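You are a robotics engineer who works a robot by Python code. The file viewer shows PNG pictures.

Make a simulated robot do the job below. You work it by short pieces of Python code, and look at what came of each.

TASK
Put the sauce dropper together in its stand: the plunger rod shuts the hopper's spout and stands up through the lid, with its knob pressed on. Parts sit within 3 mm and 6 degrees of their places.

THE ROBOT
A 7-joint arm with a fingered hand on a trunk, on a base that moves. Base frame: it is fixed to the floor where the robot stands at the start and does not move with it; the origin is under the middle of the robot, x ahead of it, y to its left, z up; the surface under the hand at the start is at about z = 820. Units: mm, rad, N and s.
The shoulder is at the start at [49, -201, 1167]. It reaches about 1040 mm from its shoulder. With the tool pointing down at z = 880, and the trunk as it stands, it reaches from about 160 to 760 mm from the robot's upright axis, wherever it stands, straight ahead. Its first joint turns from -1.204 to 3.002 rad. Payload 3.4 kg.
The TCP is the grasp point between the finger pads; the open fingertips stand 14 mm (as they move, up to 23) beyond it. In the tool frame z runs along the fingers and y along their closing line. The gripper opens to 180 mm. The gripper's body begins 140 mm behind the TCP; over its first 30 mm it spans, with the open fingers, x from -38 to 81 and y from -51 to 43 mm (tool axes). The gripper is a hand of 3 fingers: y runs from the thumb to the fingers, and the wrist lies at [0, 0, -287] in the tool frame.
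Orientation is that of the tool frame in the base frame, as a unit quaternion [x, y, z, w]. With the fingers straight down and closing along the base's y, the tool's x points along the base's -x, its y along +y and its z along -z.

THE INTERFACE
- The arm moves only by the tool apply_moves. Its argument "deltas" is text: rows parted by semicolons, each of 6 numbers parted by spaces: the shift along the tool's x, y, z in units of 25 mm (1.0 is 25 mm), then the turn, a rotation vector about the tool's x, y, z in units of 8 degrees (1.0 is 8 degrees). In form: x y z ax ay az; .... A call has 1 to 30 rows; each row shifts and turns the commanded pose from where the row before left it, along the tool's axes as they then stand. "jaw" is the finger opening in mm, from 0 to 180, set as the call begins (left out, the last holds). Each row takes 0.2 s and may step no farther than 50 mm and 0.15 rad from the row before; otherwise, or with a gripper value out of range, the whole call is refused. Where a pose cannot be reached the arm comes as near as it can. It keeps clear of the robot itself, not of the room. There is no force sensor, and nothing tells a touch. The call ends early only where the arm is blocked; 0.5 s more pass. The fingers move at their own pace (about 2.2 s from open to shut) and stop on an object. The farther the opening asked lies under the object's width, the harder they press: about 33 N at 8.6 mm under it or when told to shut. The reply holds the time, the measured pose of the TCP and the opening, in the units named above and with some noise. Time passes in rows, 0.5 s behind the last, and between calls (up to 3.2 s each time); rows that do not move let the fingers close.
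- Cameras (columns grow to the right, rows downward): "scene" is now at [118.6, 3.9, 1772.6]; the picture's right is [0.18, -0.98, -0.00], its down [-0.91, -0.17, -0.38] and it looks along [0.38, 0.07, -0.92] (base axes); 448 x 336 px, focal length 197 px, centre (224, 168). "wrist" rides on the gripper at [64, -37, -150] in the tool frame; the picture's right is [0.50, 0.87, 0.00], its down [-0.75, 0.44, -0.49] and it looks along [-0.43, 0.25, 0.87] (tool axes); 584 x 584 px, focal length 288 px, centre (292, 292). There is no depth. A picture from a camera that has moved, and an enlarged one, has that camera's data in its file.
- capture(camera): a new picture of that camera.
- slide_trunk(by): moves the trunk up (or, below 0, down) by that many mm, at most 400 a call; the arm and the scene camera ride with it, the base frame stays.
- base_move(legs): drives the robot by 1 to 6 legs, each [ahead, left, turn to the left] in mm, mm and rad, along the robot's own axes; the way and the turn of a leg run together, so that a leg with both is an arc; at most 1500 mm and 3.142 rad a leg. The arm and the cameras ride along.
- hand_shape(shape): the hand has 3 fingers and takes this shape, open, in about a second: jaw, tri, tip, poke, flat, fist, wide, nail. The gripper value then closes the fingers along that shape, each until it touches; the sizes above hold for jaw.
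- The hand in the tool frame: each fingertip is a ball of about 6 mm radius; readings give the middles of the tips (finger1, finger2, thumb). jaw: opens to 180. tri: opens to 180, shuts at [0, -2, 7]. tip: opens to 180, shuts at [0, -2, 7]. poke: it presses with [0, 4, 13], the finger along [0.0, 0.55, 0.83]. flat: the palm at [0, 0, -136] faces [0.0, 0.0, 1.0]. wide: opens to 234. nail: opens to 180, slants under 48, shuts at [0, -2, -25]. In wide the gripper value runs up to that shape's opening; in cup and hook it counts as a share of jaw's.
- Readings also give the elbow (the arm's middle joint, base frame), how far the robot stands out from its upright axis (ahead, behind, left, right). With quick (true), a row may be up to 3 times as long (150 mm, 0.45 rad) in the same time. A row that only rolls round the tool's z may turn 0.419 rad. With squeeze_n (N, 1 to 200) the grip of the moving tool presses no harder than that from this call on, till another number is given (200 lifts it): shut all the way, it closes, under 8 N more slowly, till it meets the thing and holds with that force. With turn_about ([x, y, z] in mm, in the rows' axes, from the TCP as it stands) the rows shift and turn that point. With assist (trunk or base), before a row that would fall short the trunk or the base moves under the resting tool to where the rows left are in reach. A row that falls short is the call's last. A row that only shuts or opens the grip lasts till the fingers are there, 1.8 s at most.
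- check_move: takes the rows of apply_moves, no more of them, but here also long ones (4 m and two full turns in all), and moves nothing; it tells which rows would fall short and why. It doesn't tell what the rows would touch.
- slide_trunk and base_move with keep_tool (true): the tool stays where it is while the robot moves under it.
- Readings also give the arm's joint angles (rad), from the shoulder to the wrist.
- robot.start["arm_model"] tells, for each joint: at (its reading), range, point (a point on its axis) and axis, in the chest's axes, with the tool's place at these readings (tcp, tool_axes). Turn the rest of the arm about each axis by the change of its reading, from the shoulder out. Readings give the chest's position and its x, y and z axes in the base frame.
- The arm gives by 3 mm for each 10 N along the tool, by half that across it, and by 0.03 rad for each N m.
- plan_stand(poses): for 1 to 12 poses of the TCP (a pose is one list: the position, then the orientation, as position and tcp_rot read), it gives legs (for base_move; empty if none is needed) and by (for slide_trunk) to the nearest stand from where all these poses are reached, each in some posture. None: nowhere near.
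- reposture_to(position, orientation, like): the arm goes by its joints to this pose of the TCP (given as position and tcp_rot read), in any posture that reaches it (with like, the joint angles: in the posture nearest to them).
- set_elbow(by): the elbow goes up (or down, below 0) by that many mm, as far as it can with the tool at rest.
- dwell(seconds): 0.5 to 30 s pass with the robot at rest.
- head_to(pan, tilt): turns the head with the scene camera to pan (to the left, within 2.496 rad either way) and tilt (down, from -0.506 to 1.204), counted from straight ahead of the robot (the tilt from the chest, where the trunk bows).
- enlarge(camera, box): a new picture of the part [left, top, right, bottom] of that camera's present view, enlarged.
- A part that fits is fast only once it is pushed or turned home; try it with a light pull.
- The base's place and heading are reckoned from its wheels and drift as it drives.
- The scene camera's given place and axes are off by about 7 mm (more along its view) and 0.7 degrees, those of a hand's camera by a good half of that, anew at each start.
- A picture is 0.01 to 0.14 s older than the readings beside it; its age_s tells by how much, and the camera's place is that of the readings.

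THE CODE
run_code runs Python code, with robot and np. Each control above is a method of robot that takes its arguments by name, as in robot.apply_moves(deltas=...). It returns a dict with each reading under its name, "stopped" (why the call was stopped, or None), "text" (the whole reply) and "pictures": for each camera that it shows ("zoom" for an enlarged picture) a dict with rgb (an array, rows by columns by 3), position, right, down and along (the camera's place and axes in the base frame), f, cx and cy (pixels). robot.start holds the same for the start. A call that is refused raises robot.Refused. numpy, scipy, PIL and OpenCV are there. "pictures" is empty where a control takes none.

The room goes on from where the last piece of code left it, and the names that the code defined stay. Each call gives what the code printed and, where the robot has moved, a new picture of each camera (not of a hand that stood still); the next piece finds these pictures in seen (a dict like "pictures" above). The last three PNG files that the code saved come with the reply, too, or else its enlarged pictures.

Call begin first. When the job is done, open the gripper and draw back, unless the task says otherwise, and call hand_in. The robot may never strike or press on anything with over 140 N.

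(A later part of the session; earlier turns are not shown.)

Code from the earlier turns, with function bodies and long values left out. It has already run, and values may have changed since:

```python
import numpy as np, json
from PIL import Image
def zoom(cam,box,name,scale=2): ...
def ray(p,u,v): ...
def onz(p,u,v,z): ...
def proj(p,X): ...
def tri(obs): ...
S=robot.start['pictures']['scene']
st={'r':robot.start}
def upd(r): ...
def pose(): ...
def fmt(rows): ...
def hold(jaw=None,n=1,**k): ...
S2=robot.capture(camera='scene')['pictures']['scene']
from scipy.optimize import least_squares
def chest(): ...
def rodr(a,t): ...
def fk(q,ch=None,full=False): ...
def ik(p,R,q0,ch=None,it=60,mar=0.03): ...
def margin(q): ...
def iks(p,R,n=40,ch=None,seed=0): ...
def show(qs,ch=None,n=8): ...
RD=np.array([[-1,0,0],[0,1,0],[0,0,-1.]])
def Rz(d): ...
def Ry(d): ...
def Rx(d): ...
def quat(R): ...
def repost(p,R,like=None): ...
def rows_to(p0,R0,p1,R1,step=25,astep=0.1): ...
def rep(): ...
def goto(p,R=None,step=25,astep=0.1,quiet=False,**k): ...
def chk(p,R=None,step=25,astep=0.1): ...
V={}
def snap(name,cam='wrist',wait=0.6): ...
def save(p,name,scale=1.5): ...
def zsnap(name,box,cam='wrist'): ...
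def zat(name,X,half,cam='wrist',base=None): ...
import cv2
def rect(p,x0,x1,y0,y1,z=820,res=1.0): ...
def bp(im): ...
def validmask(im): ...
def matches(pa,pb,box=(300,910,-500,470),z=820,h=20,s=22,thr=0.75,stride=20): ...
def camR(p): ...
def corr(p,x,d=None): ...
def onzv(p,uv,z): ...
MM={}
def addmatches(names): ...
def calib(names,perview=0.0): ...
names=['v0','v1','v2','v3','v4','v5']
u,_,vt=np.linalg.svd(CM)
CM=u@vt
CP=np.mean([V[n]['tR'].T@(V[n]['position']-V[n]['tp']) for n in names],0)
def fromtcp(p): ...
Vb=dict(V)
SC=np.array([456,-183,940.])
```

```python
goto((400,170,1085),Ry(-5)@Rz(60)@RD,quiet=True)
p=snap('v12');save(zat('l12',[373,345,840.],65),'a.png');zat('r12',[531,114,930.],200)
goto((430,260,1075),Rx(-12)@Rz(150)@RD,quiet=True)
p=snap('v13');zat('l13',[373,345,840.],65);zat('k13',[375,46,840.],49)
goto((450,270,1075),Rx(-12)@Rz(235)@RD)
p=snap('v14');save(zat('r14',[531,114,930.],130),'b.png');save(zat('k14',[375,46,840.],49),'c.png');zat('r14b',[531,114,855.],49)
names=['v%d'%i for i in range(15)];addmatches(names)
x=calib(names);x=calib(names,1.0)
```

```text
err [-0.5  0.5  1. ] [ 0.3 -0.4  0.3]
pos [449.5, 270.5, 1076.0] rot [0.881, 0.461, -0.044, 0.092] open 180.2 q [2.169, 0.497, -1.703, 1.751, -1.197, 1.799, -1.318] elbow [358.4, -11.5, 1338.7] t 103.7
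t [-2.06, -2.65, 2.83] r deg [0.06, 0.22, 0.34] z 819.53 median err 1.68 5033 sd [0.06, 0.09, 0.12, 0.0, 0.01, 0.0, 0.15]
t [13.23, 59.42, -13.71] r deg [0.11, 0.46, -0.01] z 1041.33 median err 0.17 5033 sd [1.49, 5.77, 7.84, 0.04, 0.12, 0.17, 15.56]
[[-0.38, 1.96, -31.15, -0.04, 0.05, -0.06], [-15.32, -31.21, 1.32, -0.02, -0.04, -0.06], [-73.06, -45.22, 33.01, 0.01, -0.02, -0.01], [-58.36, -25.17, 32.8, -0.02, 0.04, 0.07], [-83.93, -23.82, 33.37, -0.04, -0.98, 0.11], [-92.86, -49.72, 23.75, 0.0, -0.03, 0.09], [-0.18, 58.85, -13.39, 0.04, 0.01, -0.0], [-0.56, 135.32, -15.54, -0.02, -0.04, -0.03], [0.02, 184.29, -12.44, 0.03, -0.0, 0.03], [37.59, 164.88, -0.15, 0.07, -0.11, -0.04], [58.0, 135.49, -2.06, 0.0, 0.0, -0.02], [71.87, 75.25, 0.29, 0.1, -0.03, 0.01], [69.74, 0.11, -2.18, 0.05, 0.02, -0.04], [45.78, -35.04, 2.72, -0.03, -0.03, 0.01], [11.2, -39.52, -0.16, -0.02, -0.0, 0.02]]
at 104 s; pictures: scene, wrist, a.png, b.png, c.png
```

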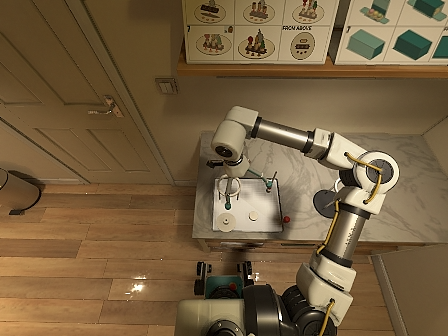

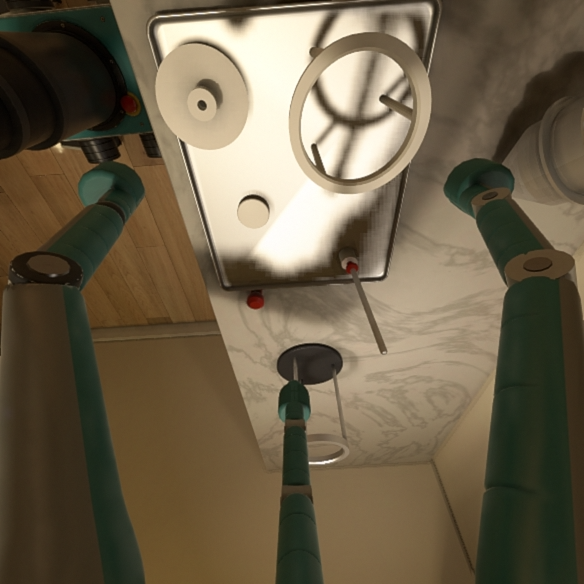

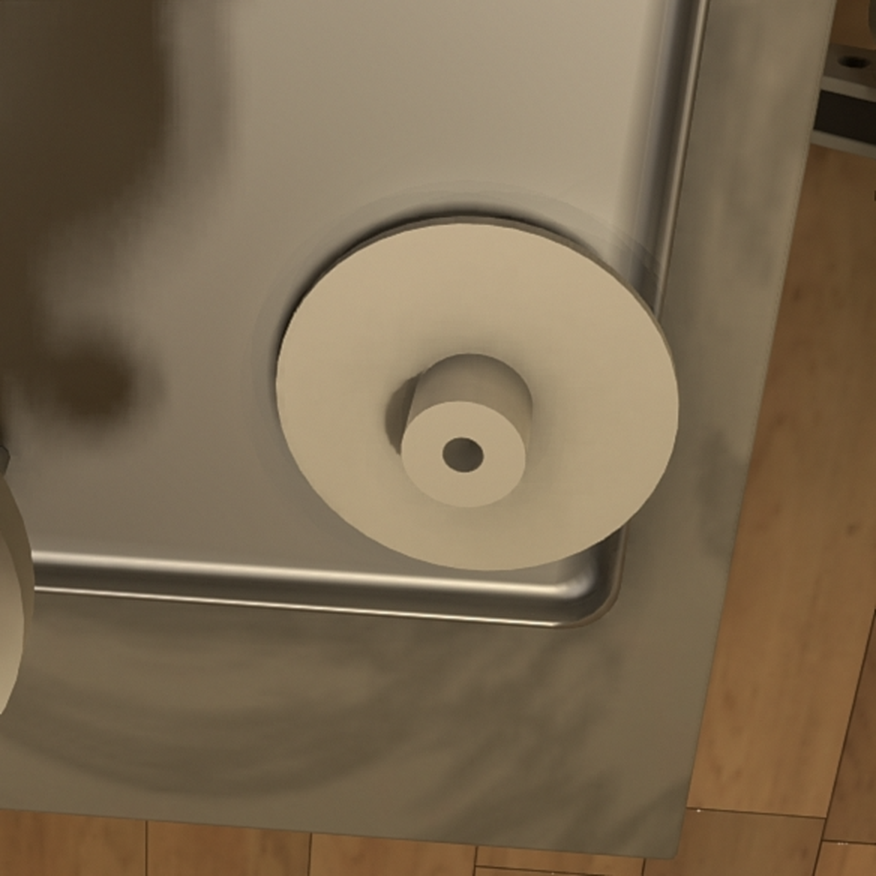

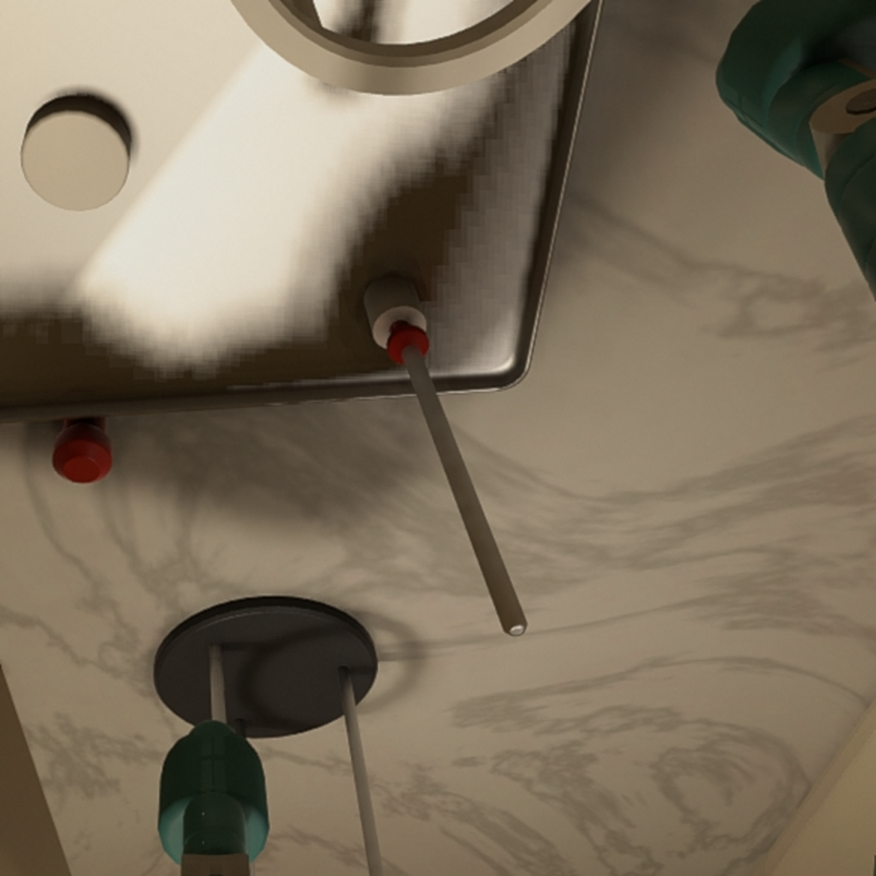

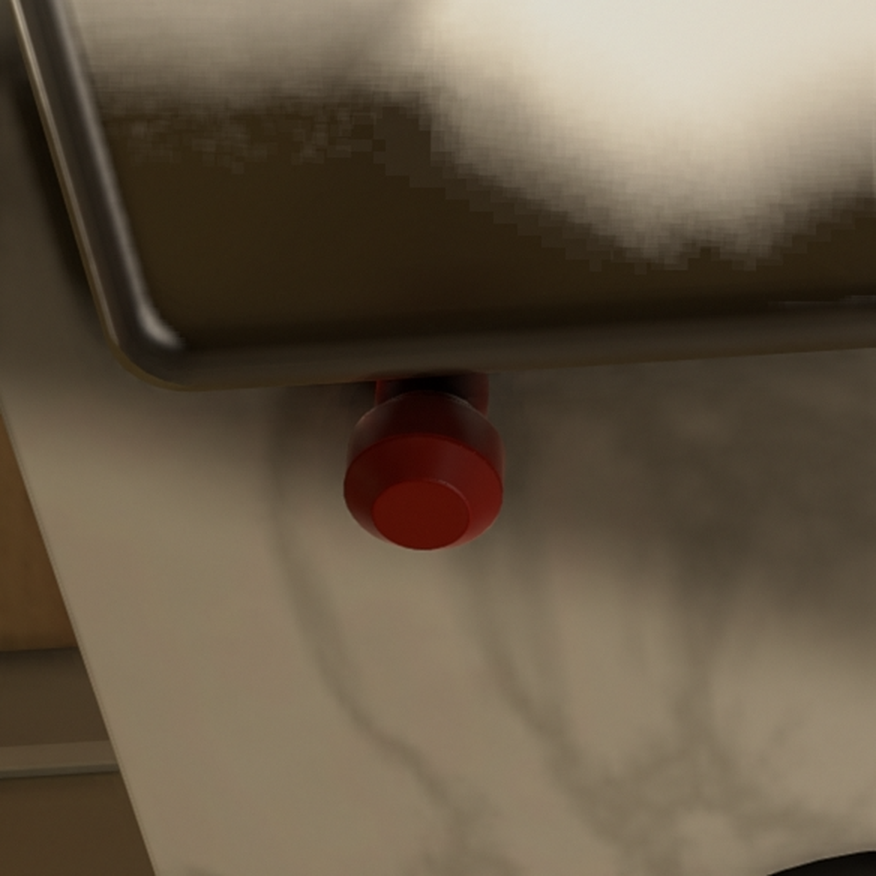

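```python
def avgcam(p):
    if p['cam']!='wrist': return p
    a=fromtcp(p);q=dict(p);q['position']=(a['position']+p['position'])/2
    M=(camR(a)+camR(p))/2;u,_,vt=np.linalg.svd(M);q['right'],q['down'],q['along']=(u@vt).T;return q
def calib(names,src=lambda p:p,sp=1.0,sr=0.002,verbose=True):
    n=len(names);B={k:src(V[k]) for k in names}
    prs=[(a,b,m[::max(1,len(m)//25)]) for (a,b),m in MM.items() if a in B and b in B and len(m)>5]
    def errs(x):
        cs={k:corr(B[k],x[:6],x[7+6*i:13+6*i]) for i,k in enumerate(names)}
        return np.concatenate([proj(cs[b],onzv(cs[a],m[:,:2],x[6]))-m[:,2:] for a,b,m in prs])
    def res(x):
        e=errs(x).ravel()/0.4
        e=np.sign(e)*np.sqrt(np.log1p(e**2))*0.6
        return np.r_[e,x[:3]/4,x[3:6]/0.007,(x[6]-820)/10,(x[7:].reshape(-1,6)/np.array([sp]*3+[sr]*3)).ravel()]
    def res0(x):
        e=errs(x).ravel()/0.4
        e=np.sign(e)*np.sqrt(2*(np.sqrt(1+e**2)-1))*0.6
        return np.r_[e,x[:3]/4,x[3:6]/0.007,(x[6]-820)/10,(x[7:].reshape(-1,6)/np.array([sp]*3+[sr]*3)).ravel()]
    x0=np.zeros(7+6*n);x0[6]=820;xs=np.r_[[1,1,1,.002,.002,.002,1],np.tile([1,1,1,.002,.002,.002],n)]
    s=least_squares(res0,x0,x_scale=xs,max_nfev=15);s=least_squares(res,s.x,x_scale=xs,max_nfev=15)
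    x=s.x;cov=np.linalg.inv(s.jac.T@s.jac);D=x[7:].reshape(-1,6)*[1,1,1,57.3,57.3,57.3]
    print('t',np.round(x[:3],2).tolist(),'r deg',np.round(np.degrees(x[3:6]),2).tolist(),'z %.2f'%x[6],'median px %.2f'%np.median(np.linalg.norm(errs(x),axis=1)),'sd',np.round(np.sqrt(np.diag(cov))[:7]*[1,1,1,57,57,57,1],2).tolist(),'view rms',np.round(D.std(0),2).tolist())
    if verbose:
        for k,d in zip(names,D): print(k,V[k]['tp'],np.round(d,2).tolist())
    return x
xa=calib(names,verbose=False);xb=calib(names,fromtcp,verbose=False);xc=calib(names,avgcam)
```

```text
t [-2.21, -2.02, 2.35] r deg [0.08, 0.23, 0.36] z 820.35 median px 0.16 sd [0.33, 1.18, 1.78, 0.03, 0.05, 0.06, 2.26] view rms [0.54, 0.5, 0.55, 0.03, 0.04, 0.03]
t [-2.62, -1.71, 3.11] r deg [0.1, 0.23, 0.37] z 819.91 median px 0.16 sd [0.33, 1.18, 1.78, 0.03, 0.05, 0.06, 2.27] view rms [0.39, 0.38, 0.68, 0.05, 0.05, 0.05]
t [-2.41, -1.86, 2.73] r deg [0.09, 0.23, 0.37] z 820.13 median px 0.16 sd [0.33, 1.18, 1.78, 0.03, 0.05, 0.06, 2.27] view rms [0.4, 0.33, 0.43, 0.03, 0.03, 0.03]
v0 [ 500.7  149.9 1149.6] [0.02, -0.1, -0.16, 0.01, 0.03, -0.05]
v1 [ 599.9  231.5 1081. ] [0.1, -0.33, 0.37, -0.04, 0.02, 0.03]
v2 [ 720.5  258.4 1010. ] [0.4, -0.48, -0.15, -0.0, -0.0, -0.02]
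v3 [ 729.1  239.2 1014.7] [0.45, 0.61, 0.49, -0.04, 0.01, 0.03]
v4 [ 771.4  289.7 1014.2] [-0.39, 0.04, 0.17, 0.01, -0.0, -0.04]
v5 [ 738.8  349.4 1024.8] [0.13, 0.22, 0.7, -0.03, 0.06, 0.04]
v6 [ 519.1   99.9 1109.3] [-0.3, 0.73, 0.41, 0.01, -0.02, -0.03]
v7 [ 481.5 -120.6 1114.1] [0.13, -0.03, -0.69, 0.0, 0.02, 0.01]
v8 [ 539.5 -189.1 1108.1] [0.37, -0.27, -0.34, 0.01, -0.03, 0.03]
v9 [ 460.7 -230.8 1083.8] [-0.42, 0.02, -0.17, 0.03, -0.02, -0.02]
v10 [ 398.  -150.1 1084.9] [0.8, 0.24, -0.01, 0.06, -0.01, -0.02]
v11 [ 391.4  -19.5 1080.3] [-0.81, 0.01, -0.27, -0.0, -0.02, 0.02]
v12 [ 400.9  170.4 1086.3] [-0.13, -0.2, -0.8, 0.02, 0.07, -0.01]
v13 [ 430.6  259.9 1073. ] [-0.01, -0.07, 0.52, -0.06, 0.01, 0.04]
v14 [ 449.7  270.6 1075.8] [-0.32, -0.38, -0.07, 0.01, 0.05, -0.05]
at 104 s; pictures: none, as the robot has not moved
```

```python
XC=xc[:6].copy()
def C(n):
    p=V[n] if isinstance(n,str) else n
    return corr(avgcam(p),XC) if p['cam']=='wrist' else p
def basis(a):
    a=a/np.linalg.norm(a);e=np.cross(a,[0,1,0.] if abs(a[1])<0.9 else [1,0,0.]);e/=np.linalg.norm(e);return e,np.cross(a,e)
def circ(c,a,r,n=180):
    e,f=basis(np.array(a,float));t=np.linspace(0,2*np.pi,n+1)
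    return np.array(c)+r*(np.outer(np.cos(t),e)+np.outer(np.sin(t),f))
def pdist(P,pts):
    A=P[:-1];B=P[1:];d=B-A;out=[]
    for q in pts:
        t=np.clip(((q-A)*d).sum(1)/((d*d).sum(1)+1e-12),0,1);e=q-(A+t[:,None]*d);n=np.linalg.norm(e,axis=1);k=n.argmin()
        out.append(n[k]*np.sign(d[k,0]*e[k,1]-d[k,1]*e[k,0]))
    return np.array(out)
def axis_of(el,az): return np.array([np.cos(el)*np.cos(az),np.cos(el)*np.sin(az),np.sin(el)])
def overlay(n,curves,name=None,scale=1.5,gain=1.4,col=(0,255,0)):
    p=C(n);im=np.clip(p['rgb']*float(gain),0,255).astype(np.uint8);im=cv2.resize(im,None,fx=scale,fy=scale,interpolation=cv2.INTER_CUBIC)
    for cv in curves:
        uv=proj(p,cv)*scale-0.5
        for q in uv[::2] if len(uv)>20 else uv: cv2.circle(im,(int(round(q[0]*16)),int(round(q[1]*16))),12,col,-1,cv2.LINE_AA,4)
    if name: Image.fromarray(im).save(name)
    return im
rim={'h5':[(375,392),(527,545),(420,671),(261,510)],'h4':[(465,407),(327,570),(440,724),(581,560)],'h3':[(353,445),(590,624),(608,595)],'h2':[(320,525),(657,415),(590,396),(370,557)],'h1':[(305,565),(619,467)]}
fl={'h5':[(214,535),(375,706)],'h4':[(500,752),(667,575),(520,398)],'h3':[(374,362),(685,535)],'h2':[(253,445),(655,315)],'h1':[(246,490),(621,375)]}
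def res(x):
    a=axis_of(x[3],x[4]);o=[]
    for n,pts in rim.items(): o.append(pdist(proj(C(n),circ(x[:3],a,x[5])),np.array(pts)/1.5))
    for n,pts in fl.items(): o.append(pdist(proj(C(n),circ(x[:3]-a*x[6],a,x[7])),np.array(pts)/1.5))
    return np.concatenate(o)
s=least_squares(res,[780,300,920,0.7,0.9,42,28,50],x_scale=[1,1,1,.02,.02,1,1,1],loss='soft_l1');hx=s.x
print(hx[:3],np.degrees(hx[3:5]),hx[5:],res(hx))
HA=axis_of(hx[3],hx[4]);HR=hx[:3].copy()
print('spout',tri([(C('h1'),305/1.5,47/1.5),(C('h2'),314/1.5,16/1.5),(C('h3'),712/1.5,196/1.5)]))
print('handle inner end',tri([(C('h4'),328/1.5,470/1.5),(C('h5'),411/1.5,354/1.5)]))
print('handle outer end',tri([(C('h4'),228/1.5,398/1.5),(C('h5'),427/1.5,203/1.5),(C('h3'),411/1.5,575/1.5),(C('h2'),622/1.5,508/1.5)]))
def hopcurves(c,a,prof): return [circ(c-a*d,a,r) for d,r in prof]
prof=[(0,hx[5]),(0,hx[5]-2.5),(hx[6],hx[7]),(56,hx[5]),(120,6),(140,6)]
ims=[overlay(n,hopcurves(HR,HA,prof),scale=1.3) for n in ['h1','h2','h3','h4']]
Image.fromarray(np.vstack([np.hstack(ims[:2]),np.hstack(ims[2:])])).save('a.png')
```

```text
[744.7 282.7 927.1] [46.7 63.5] [44.6 26.  54.3] [-0.8  0.3  2.1  0.1  1.9 -2.4 -0.2 -0.1 -1.7 -1.6  0.7 -0.2  1.5 -3.3
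  0.1 -0.5  0.7 -2.  -0.5 -0.6  6.2 -0.   0.3  0.5 -0.5  0.6 -0.2  0.3]
spout (array([698.6, 189.5, 821.9]), [array([-1.2, -2.8]), array([-1.2,  3.3]), array([0.6, 2.1])])
handle inner end (array([762.9, 317.6, 871.2]), [array([0.4, 0.5]), array([ 0.4, -0.4])])
handle outer end (array([782.5, 359.1, 826.3]), [array([-1.3,  1.6]), array([ 0.6, -0.8]), array([-0. ,  0.5]), array([-2.7, -0.9])])
at 104 s; pictures: a.png
```

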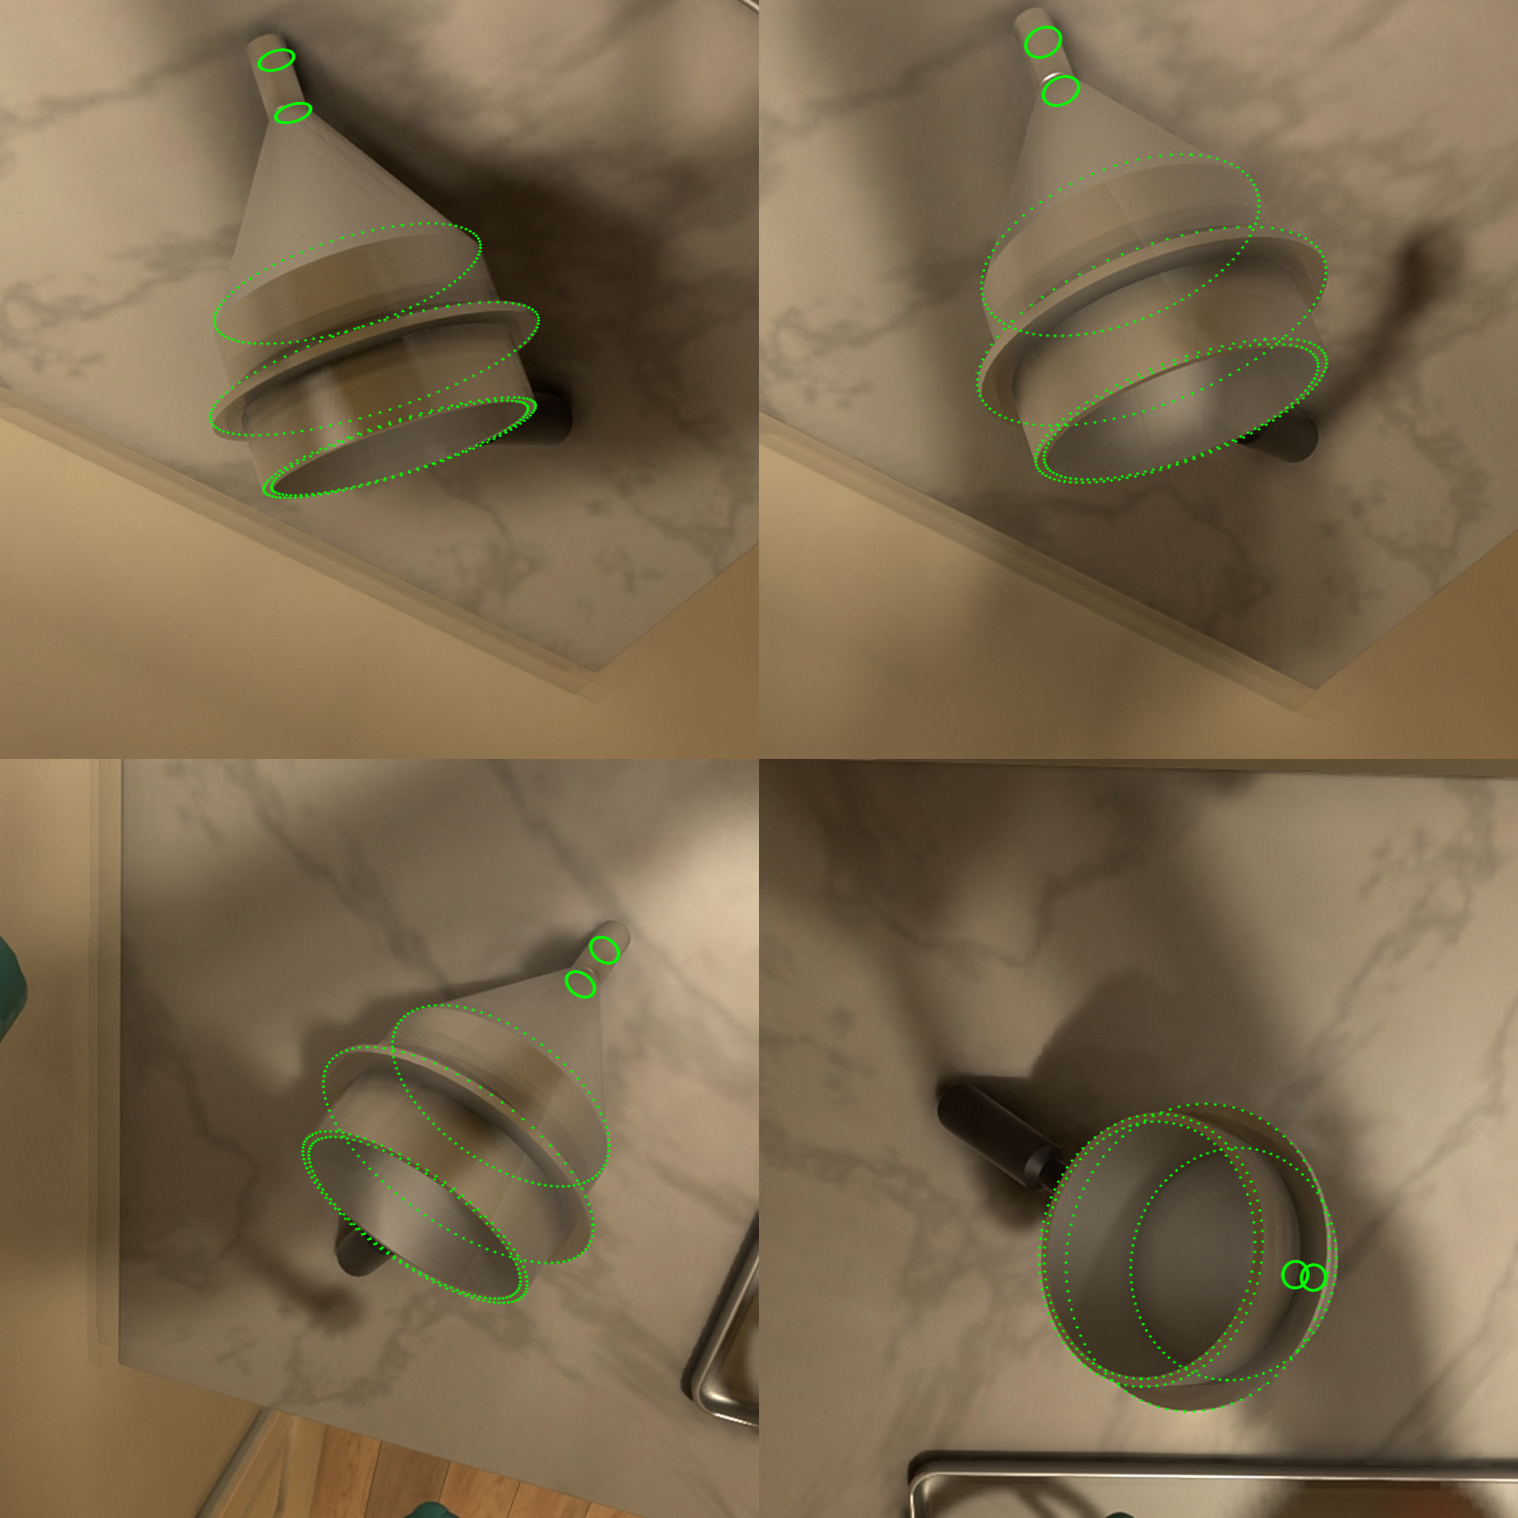

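```python
def edgefit(names,model,x0,xs,search=4,iters=3,minc=6,verbose=True):
    # model(x,name)-> list of 3D polylines ; snaps to strongest colour edge along the normals
    x=np.array(x0,float)
    G={n:cv2.GaussianBlur(V[n]['rgb'].astype(np.float32),(0,0),0.8) for n in names};cs={n:C(n) for n in names}
    for it in range(iters):
        obs=[];sr=max(2.0,search*(0.6**it))
        for n in names:
            for ci,cv in enumerate(model(x,n)):
                uv=proj(cs[n],cv);t=np.gradient(uv,axis=0);t/=np.linalg.norm(t,axis=1)[:,None]+1e-9;nr=np.c_[-t[:,1],t[:,0]]
                ss=np.arange(-sr-1,sr+1.01,0.25);P=(uv[:,None]+nr[:,None]*ss[None,:,None]-0.5).astype(np.float32)
                pr=cv2.remap(G[n],P[...,0],P[...,1],cv2.INTER_LINEAR,borderMode=cv2.BORDER_REPLICATE)
                g=np.linalg.norm(pr[:,8:]-pr[:,:-8],axis=2);k=g.argmax(1);H,Wd=G[n].shape[:2]
                ok=(g.max(1)>minc)&(k>0)&(k<g.shape[1]-1)&(uv[:,0]>3)&(uv[:,0]<Wd-3)&(uv[:,1]>3)&(uv[:,1]<H-3)
                obs.append((n,ci,ok,(uv+nr*ss[4:-4][k][:,None])[ok],nr[ok]))
        def res(x):
            ms={n:model(x,n) for n in names}
            return np.concatenate([((proj(cs[n],ms[n][ci][ok])-e)*nr).sum(1) for n,ci,ok,e,nr in obs])
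        s=least_squares(res,x,x_scale=xs,loss='cauchy',f_scale=0.8);x=s.x
    if verbose: print(np.round(x,2).tolist(),'med px %.2f'%np.median(np.abs(res(x))),len(res(x)))
    return x
Zv=np.array([0,0,1.])
def fitcirc(pts,x0,sc=1.5):
    f=lambda x:np.concatenate([pdist(proj(C(n),circ(x[:3],Zv,x[3])),np.array(p)/sc) for n,p in pts.items()])
    s=least_squares(f,x0);print(np.round(s.x,2).tolist(),np.abs(s.fun).max().round(1));return s.x
x=fitcirc({'s7':[(242,445),(435,283),(630,445),(440,604)],'s8':[(248,450),(440,292),(625,450),(440,609)],'s6':[(303,600),(420,487)]},[456,-183,1015,58])
sx=edgefit(['s7','s8','s9','s10'],lambda x,n:[circ(x[:3],Zv,x[3]),circ(x[:3],Zv,x[4])],np.r_[x,x[3]-9],[1]*5,search=4)
print('lid hole',tri([(C('l12'),463/1.5,455/1.5),(C('v14'),202,104),(C('v0'),448.5,173.5),(C('v11'),461,346)]))
print('knob top',tri([(C('k11'),457/1.5,496/1.5),(C('k14'),422/1.5,514/1.5)]))
print('rod top',tri([(C('r14'),516/1.5,629/1.5),(C('v0'),244,230.5)]))
print('valve top',tri([(C('r11b'),423/1.5,495/1.5),(C('r14'),411/1.5,352/1.5)]))
ims=[cv2.resize(V[n]['rgb'],None,fx=1.3,fy=1.3) for n in ['l13','k13','r12','r14b']]
Image.fromarray(np.vstack([np.hstack(ims[:2]),np.hstack(ims[2:])])).save('a.png')
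ims=[overlay(n,[circ(sx[:3],Zv,sx[3]),circ(sx[:3],Zv,sx[4])],scale=1.3,gain=1) for n in ['s7','s8','s9','s10']]
Image.fromarray(np.vstack([np.hstack(ims[:2]),np.hstack(ims[2:])])).save('b.png')
```

```text
[456.22, -181.4, 1009.79, 56.11] 3.7
[456.2, -181.48, 1010.65, 55.94, 47.98] med px 0.55 1342
lid hole (array([369.7, 332.9, 859.8]), [array([-0.4, -1.9]), array([0.2, 0.2]), array([0.3, 0.4]), array([ 0.4, -0. ])])
knob top (array([374.3,  47.4, 856.4]), [array([-0.4,  0.2]), array([-0.3, -0.1])])
rod top (array([ 534.6,  114.4, 1018.6]), [array([-1.7, -0.2]), array([-0.3,  0.7])])
valve top (array([531.1, 111.9, 868.2]), [array([-0.,  0.]), array([-0., -0.])])
at 104 s; pictures: a.png, b.png
```

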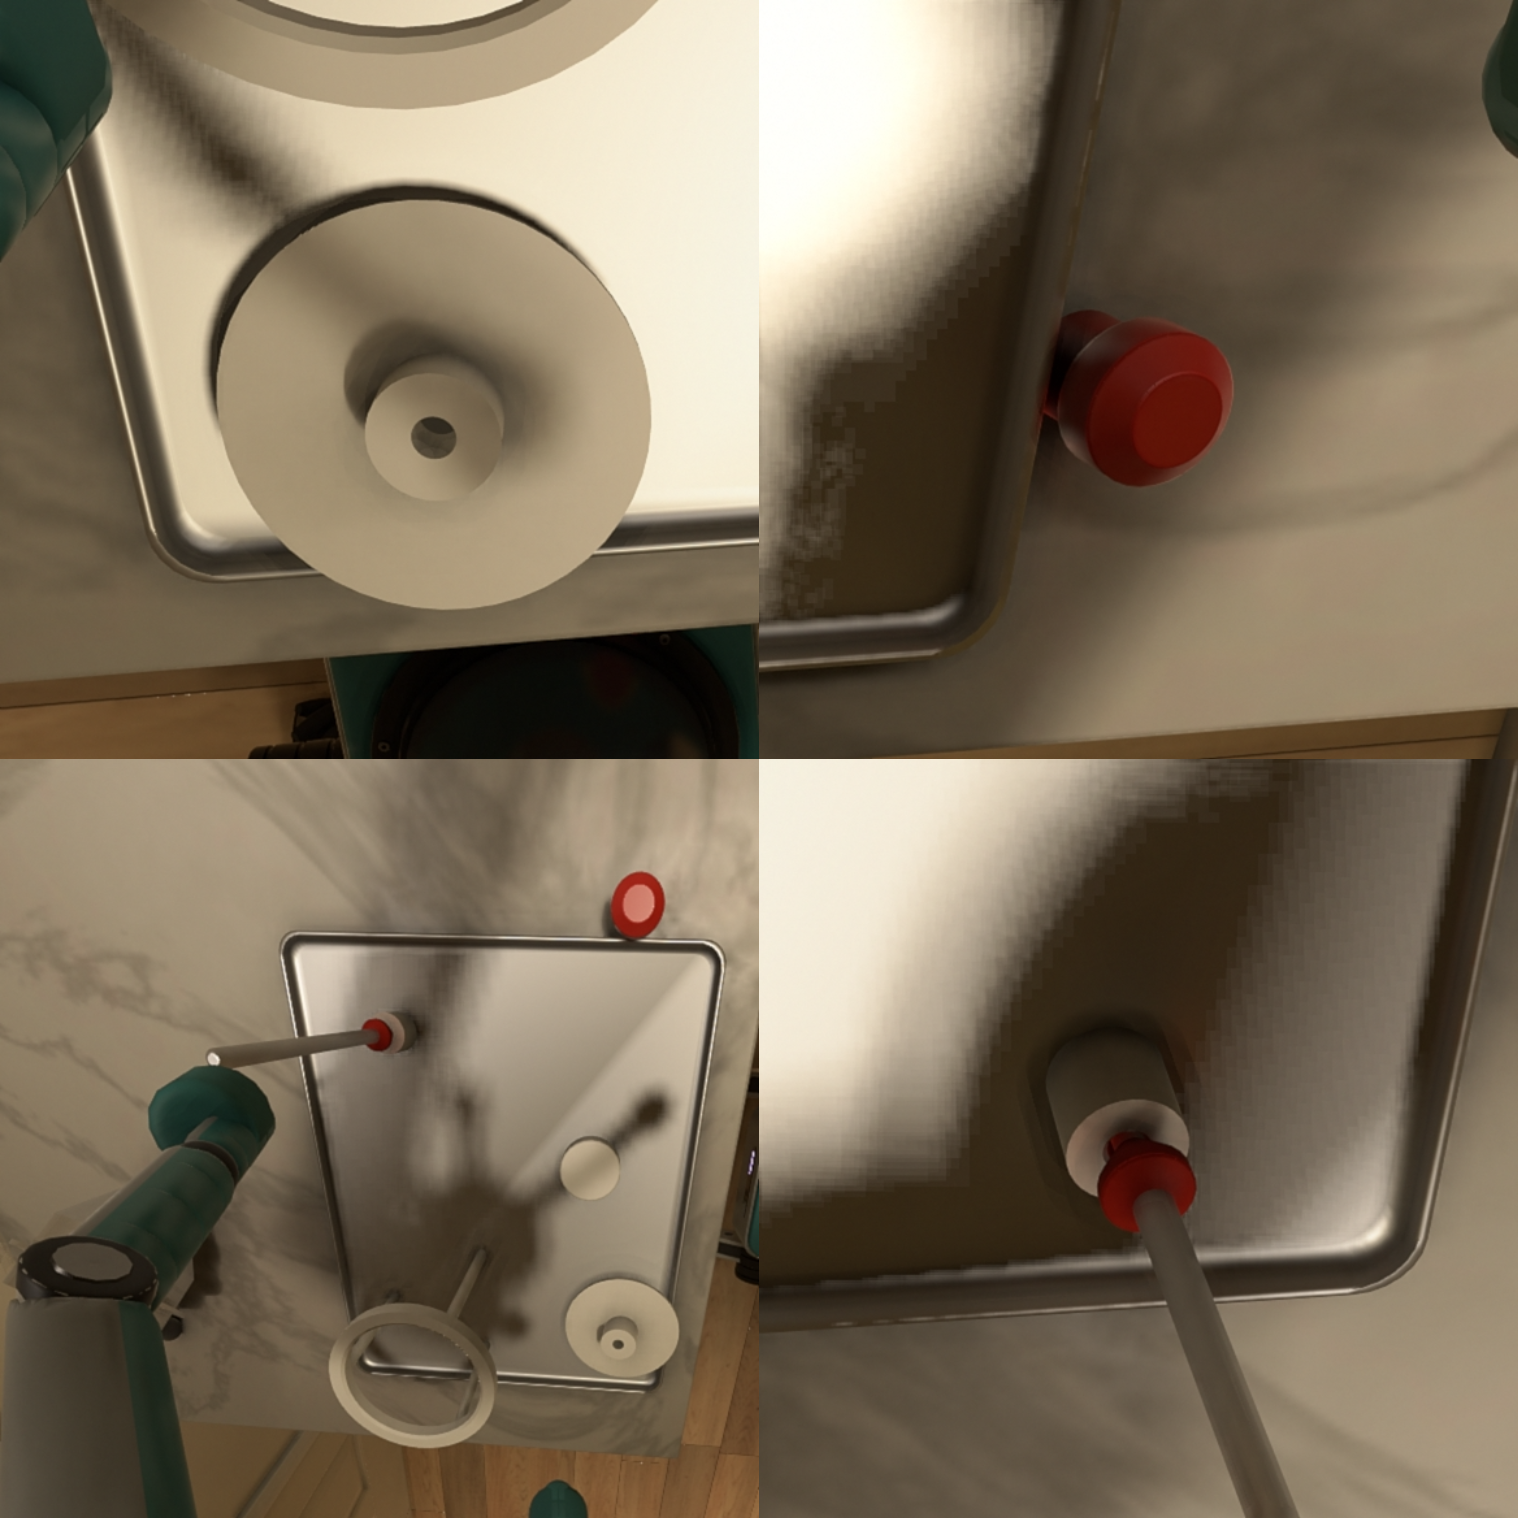

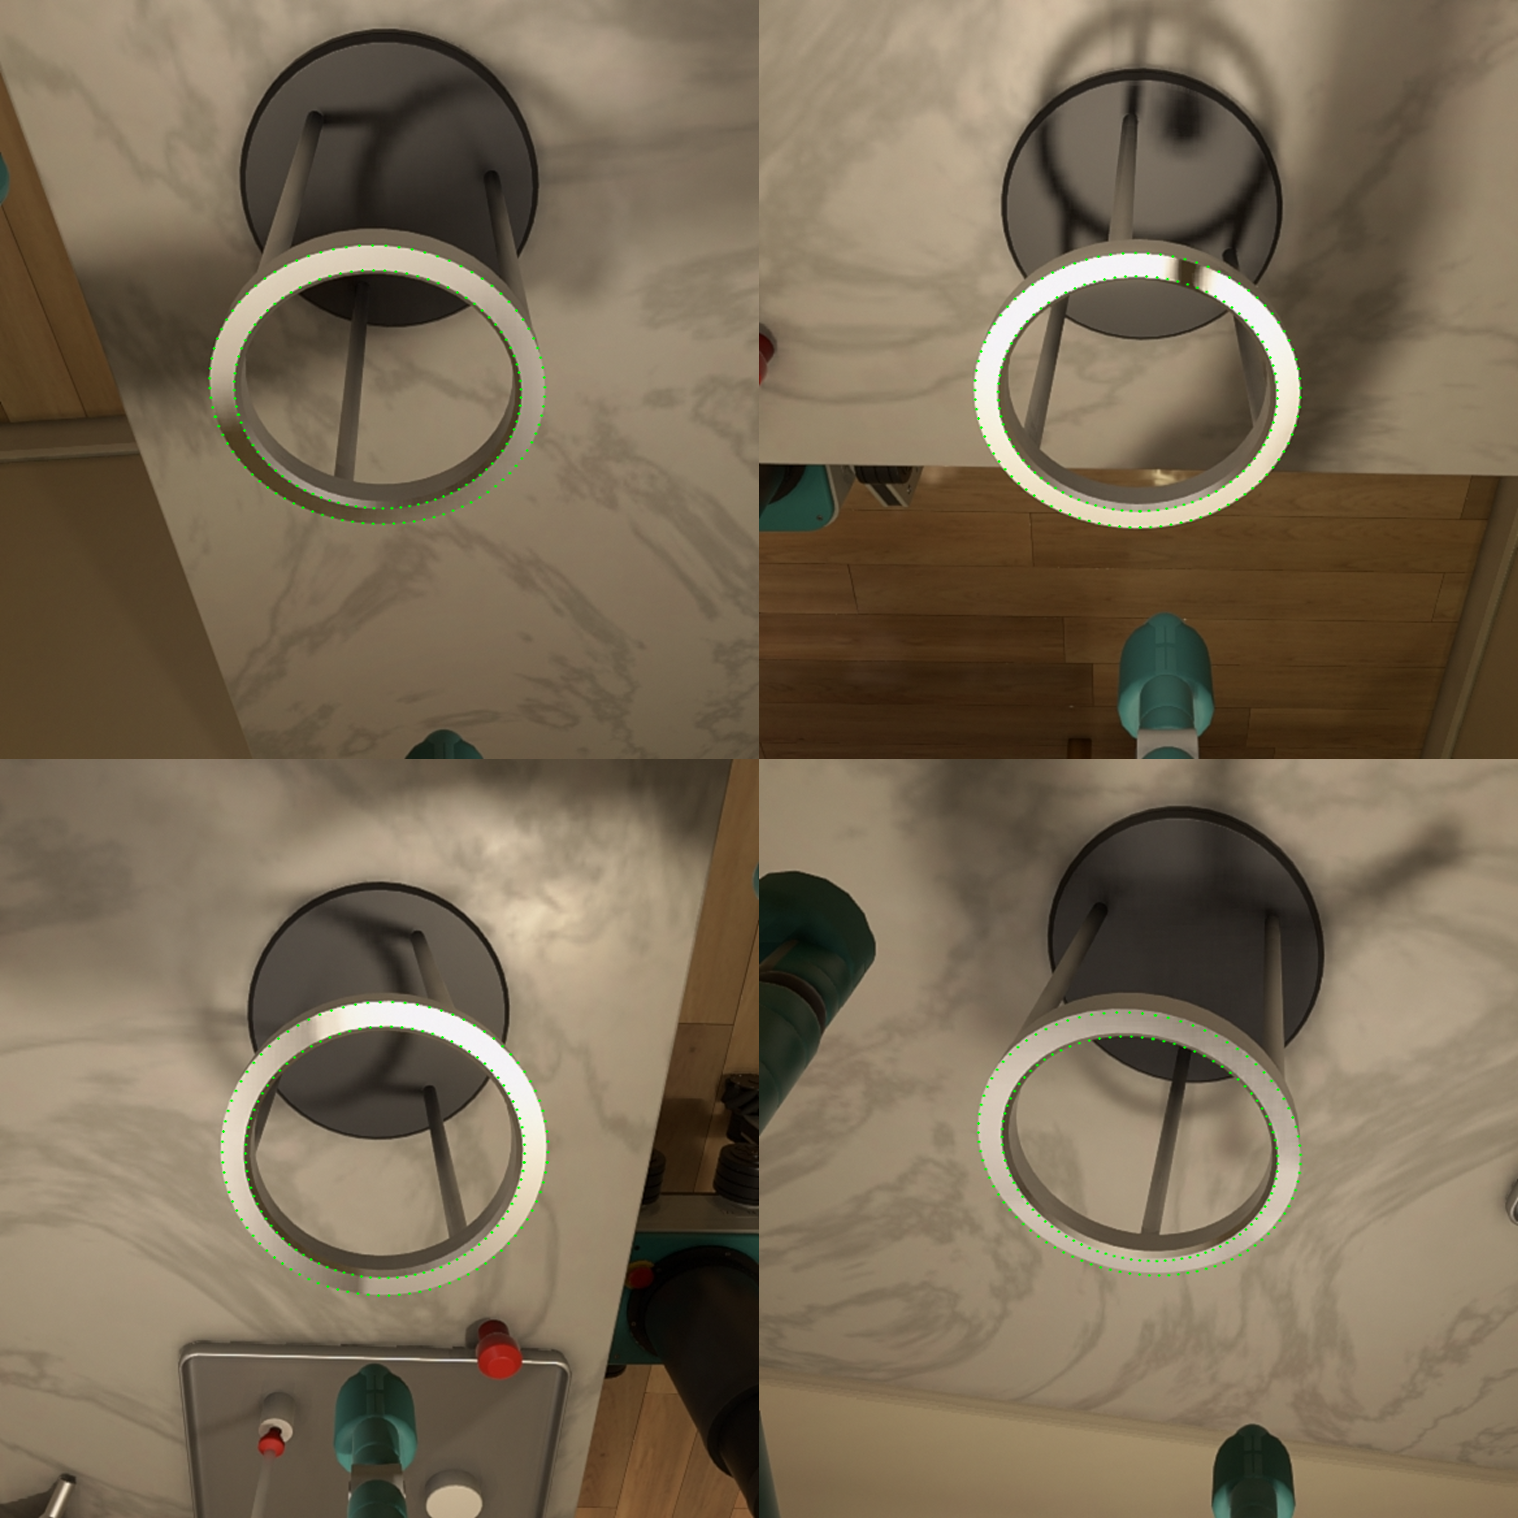

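```python
def frame(z,yhint):
    z=np.array(z,float);z/=np.linalg.norm(z);y=np.array(yhint,float);y=y-z*(y@z);y/=np.linalg.norm(y);return np.stack([np.cross(y,z),y,z],1)
HD=-(Zv-HA*(HA@Zv));HD/=np.linalg.norm(HD)   # handle direction
print(HA.round(3).tolist(),HD.round(3).tolist())
RG0=frame(-HA,HD)   # thumb on top
def P7(p,R): return [float(v) for v in p]+quat(R)
for roll in [0,120,240]:
    R=RG0@Rz(roll)
    print(roll,'cam',HR+R@CP,robot.plan_stand(poses=[P7(HR-9*HA,R),P7(HR+60*HA,R),P7(HR+[0,0,100],R)])['text'])
c0,C0=chest();print(c0,st['r']['robot x, y, heading'])
def chest_at(x,y,hd,dz=0):
    bx,by,bh=st['r']['robot x, y, heading'];Rr=Rz(hd-np.degrees(bh))
    return np.array([x,y,dz])+Rr@(c0-[bx,by,0]),Rr@C0
for b in [(0,345,0),(30,550,0),(30,650,0),(30,650,15),(100,800,0),(200,820,0),(250,850,-20)]:
    ch=chest_at(*b);print(b)
    show(iks(HR+40*HA,RG0,n=25,ch=ch),ch,3)
```

```text
[0.306, 0.613, 0.728] [0.325, 0.651, -0.686]
0 cam [ 720.5  379.9 1061.9] legs: [[300.0, 375.0, 0.0]]
by: 0.0
120 cam [815.6 423.5 985.2] legs: [[300.0, 375.0, 0.0]]
by: 0.0
240 cam [ 836.3  321.4 1062.5] legs: [[300.0, 375.0, 0.0]]
by: 0.0
[  33.2  342.5 1170.7] [2.7, 345.1, -0.01]
(0, 345, 0)
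(30, 550, 0)
(30, 650, 0)
(30, 650, 15)
[1.63, -0.14, 1.36, 0.94, 0.96, 1.63, 1.43] m0.26 elbow [ 494.2  593.4 1163.6]
[1.5, -0.05, 1.16, 0.53, -1.88, -1.81, -1.38] m0.20 elbow [ 499.8  561.2 1117.1]
[2.0, 0.11, 2.48, 0.7, -0.13, 1.53, 1.89] m0.09 elbow [ 499.2  505.2 1270.5]
(100, 800, 0)
[1.46, -0.16, 1.09, 0.62, -1.84, -1.68, -1.58] m0.24 elbow [ 527.5  635.3 1104.9]
[2.01, -0.03, 2.38, 0.82, -0.03, 1.34, 1.71] m0.18 elbow [ 518.3  592.1 1279.9]
[1.34, -0.05, 0.57, 0.62, -1.34, -1.85, -1.58] m0.16 elbow [ 522.4  606.  1073.9]
(200, 820, 0)
[1.09, -0.12, 0.52, 1.2, -1.37, -1.9, -1.92] m0.11 elbow [586.4 651.5 985.4]
[2.25, -0.1, 2.46, 1.36, -0.17, 1.02, 1.75] m0.11 elbow [ 583.4  639.4 1360.8]
[1.32, -0.34, 1.06, 1.2, -1.84, -1.56, -1.91] m0.06 elbow [ 603.7  723.8 1058.3]
(250, 850, -20)
[1.1, -0.33, 0.29, 1.07, -1.27, -1.9, -1.86] m0.07 elbow [573.6 644.6 998.2]
[1.05, -0.29, 0.29, 1.47, 1.78, 1.97, 0.89] m0.04 elbow [563.2 631.4 979.3]
at 104 s; pictures: scene, wrist
```

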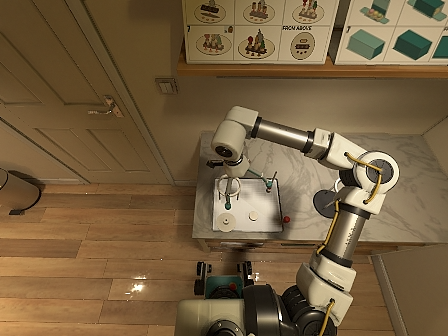

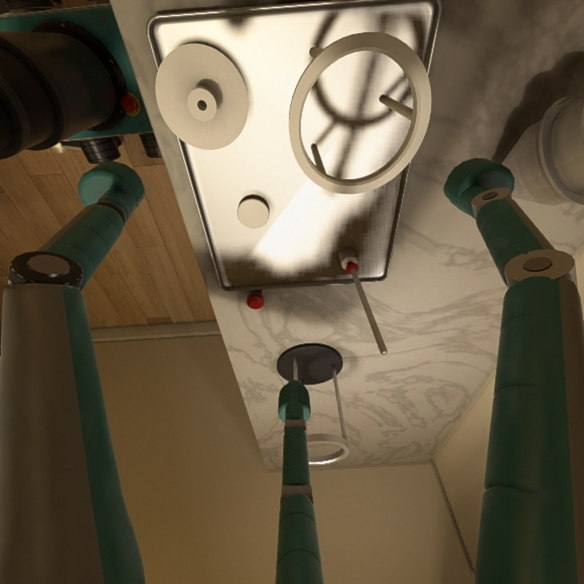

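```python
r=upd(robot.base_move(legs=[[0,440,0]]));print(r['robot x, y, heading'],r['stopped'])
upd(robot.dwell(seconds=4));rep()
upd(robot.head_to(pan=-0.3,tilt=0.95))
p=snap('sc3','scene',2)
print(tri([(S,128,38),(S2,167,87)]))
save(p,'a.png',2.5)
```

```text
[3.4, 782.9, -0.015] None
pos [454.0, 706.0, 1076.4] rot [0.884, 0.456, -0.045, 0.093] open 180.2 q [2.169, 0.499, -1.703, 1.749, -1.197, 1.801, -1.319] elbow [357.7, 424.9, 1338.2] t 111.9
(array([ 915.2,  602.1, 1169.3]), [array([0. , 0.1]), array([-0. , -0.1])])
at 115 s; pictures: scene, wrist, a.png
```

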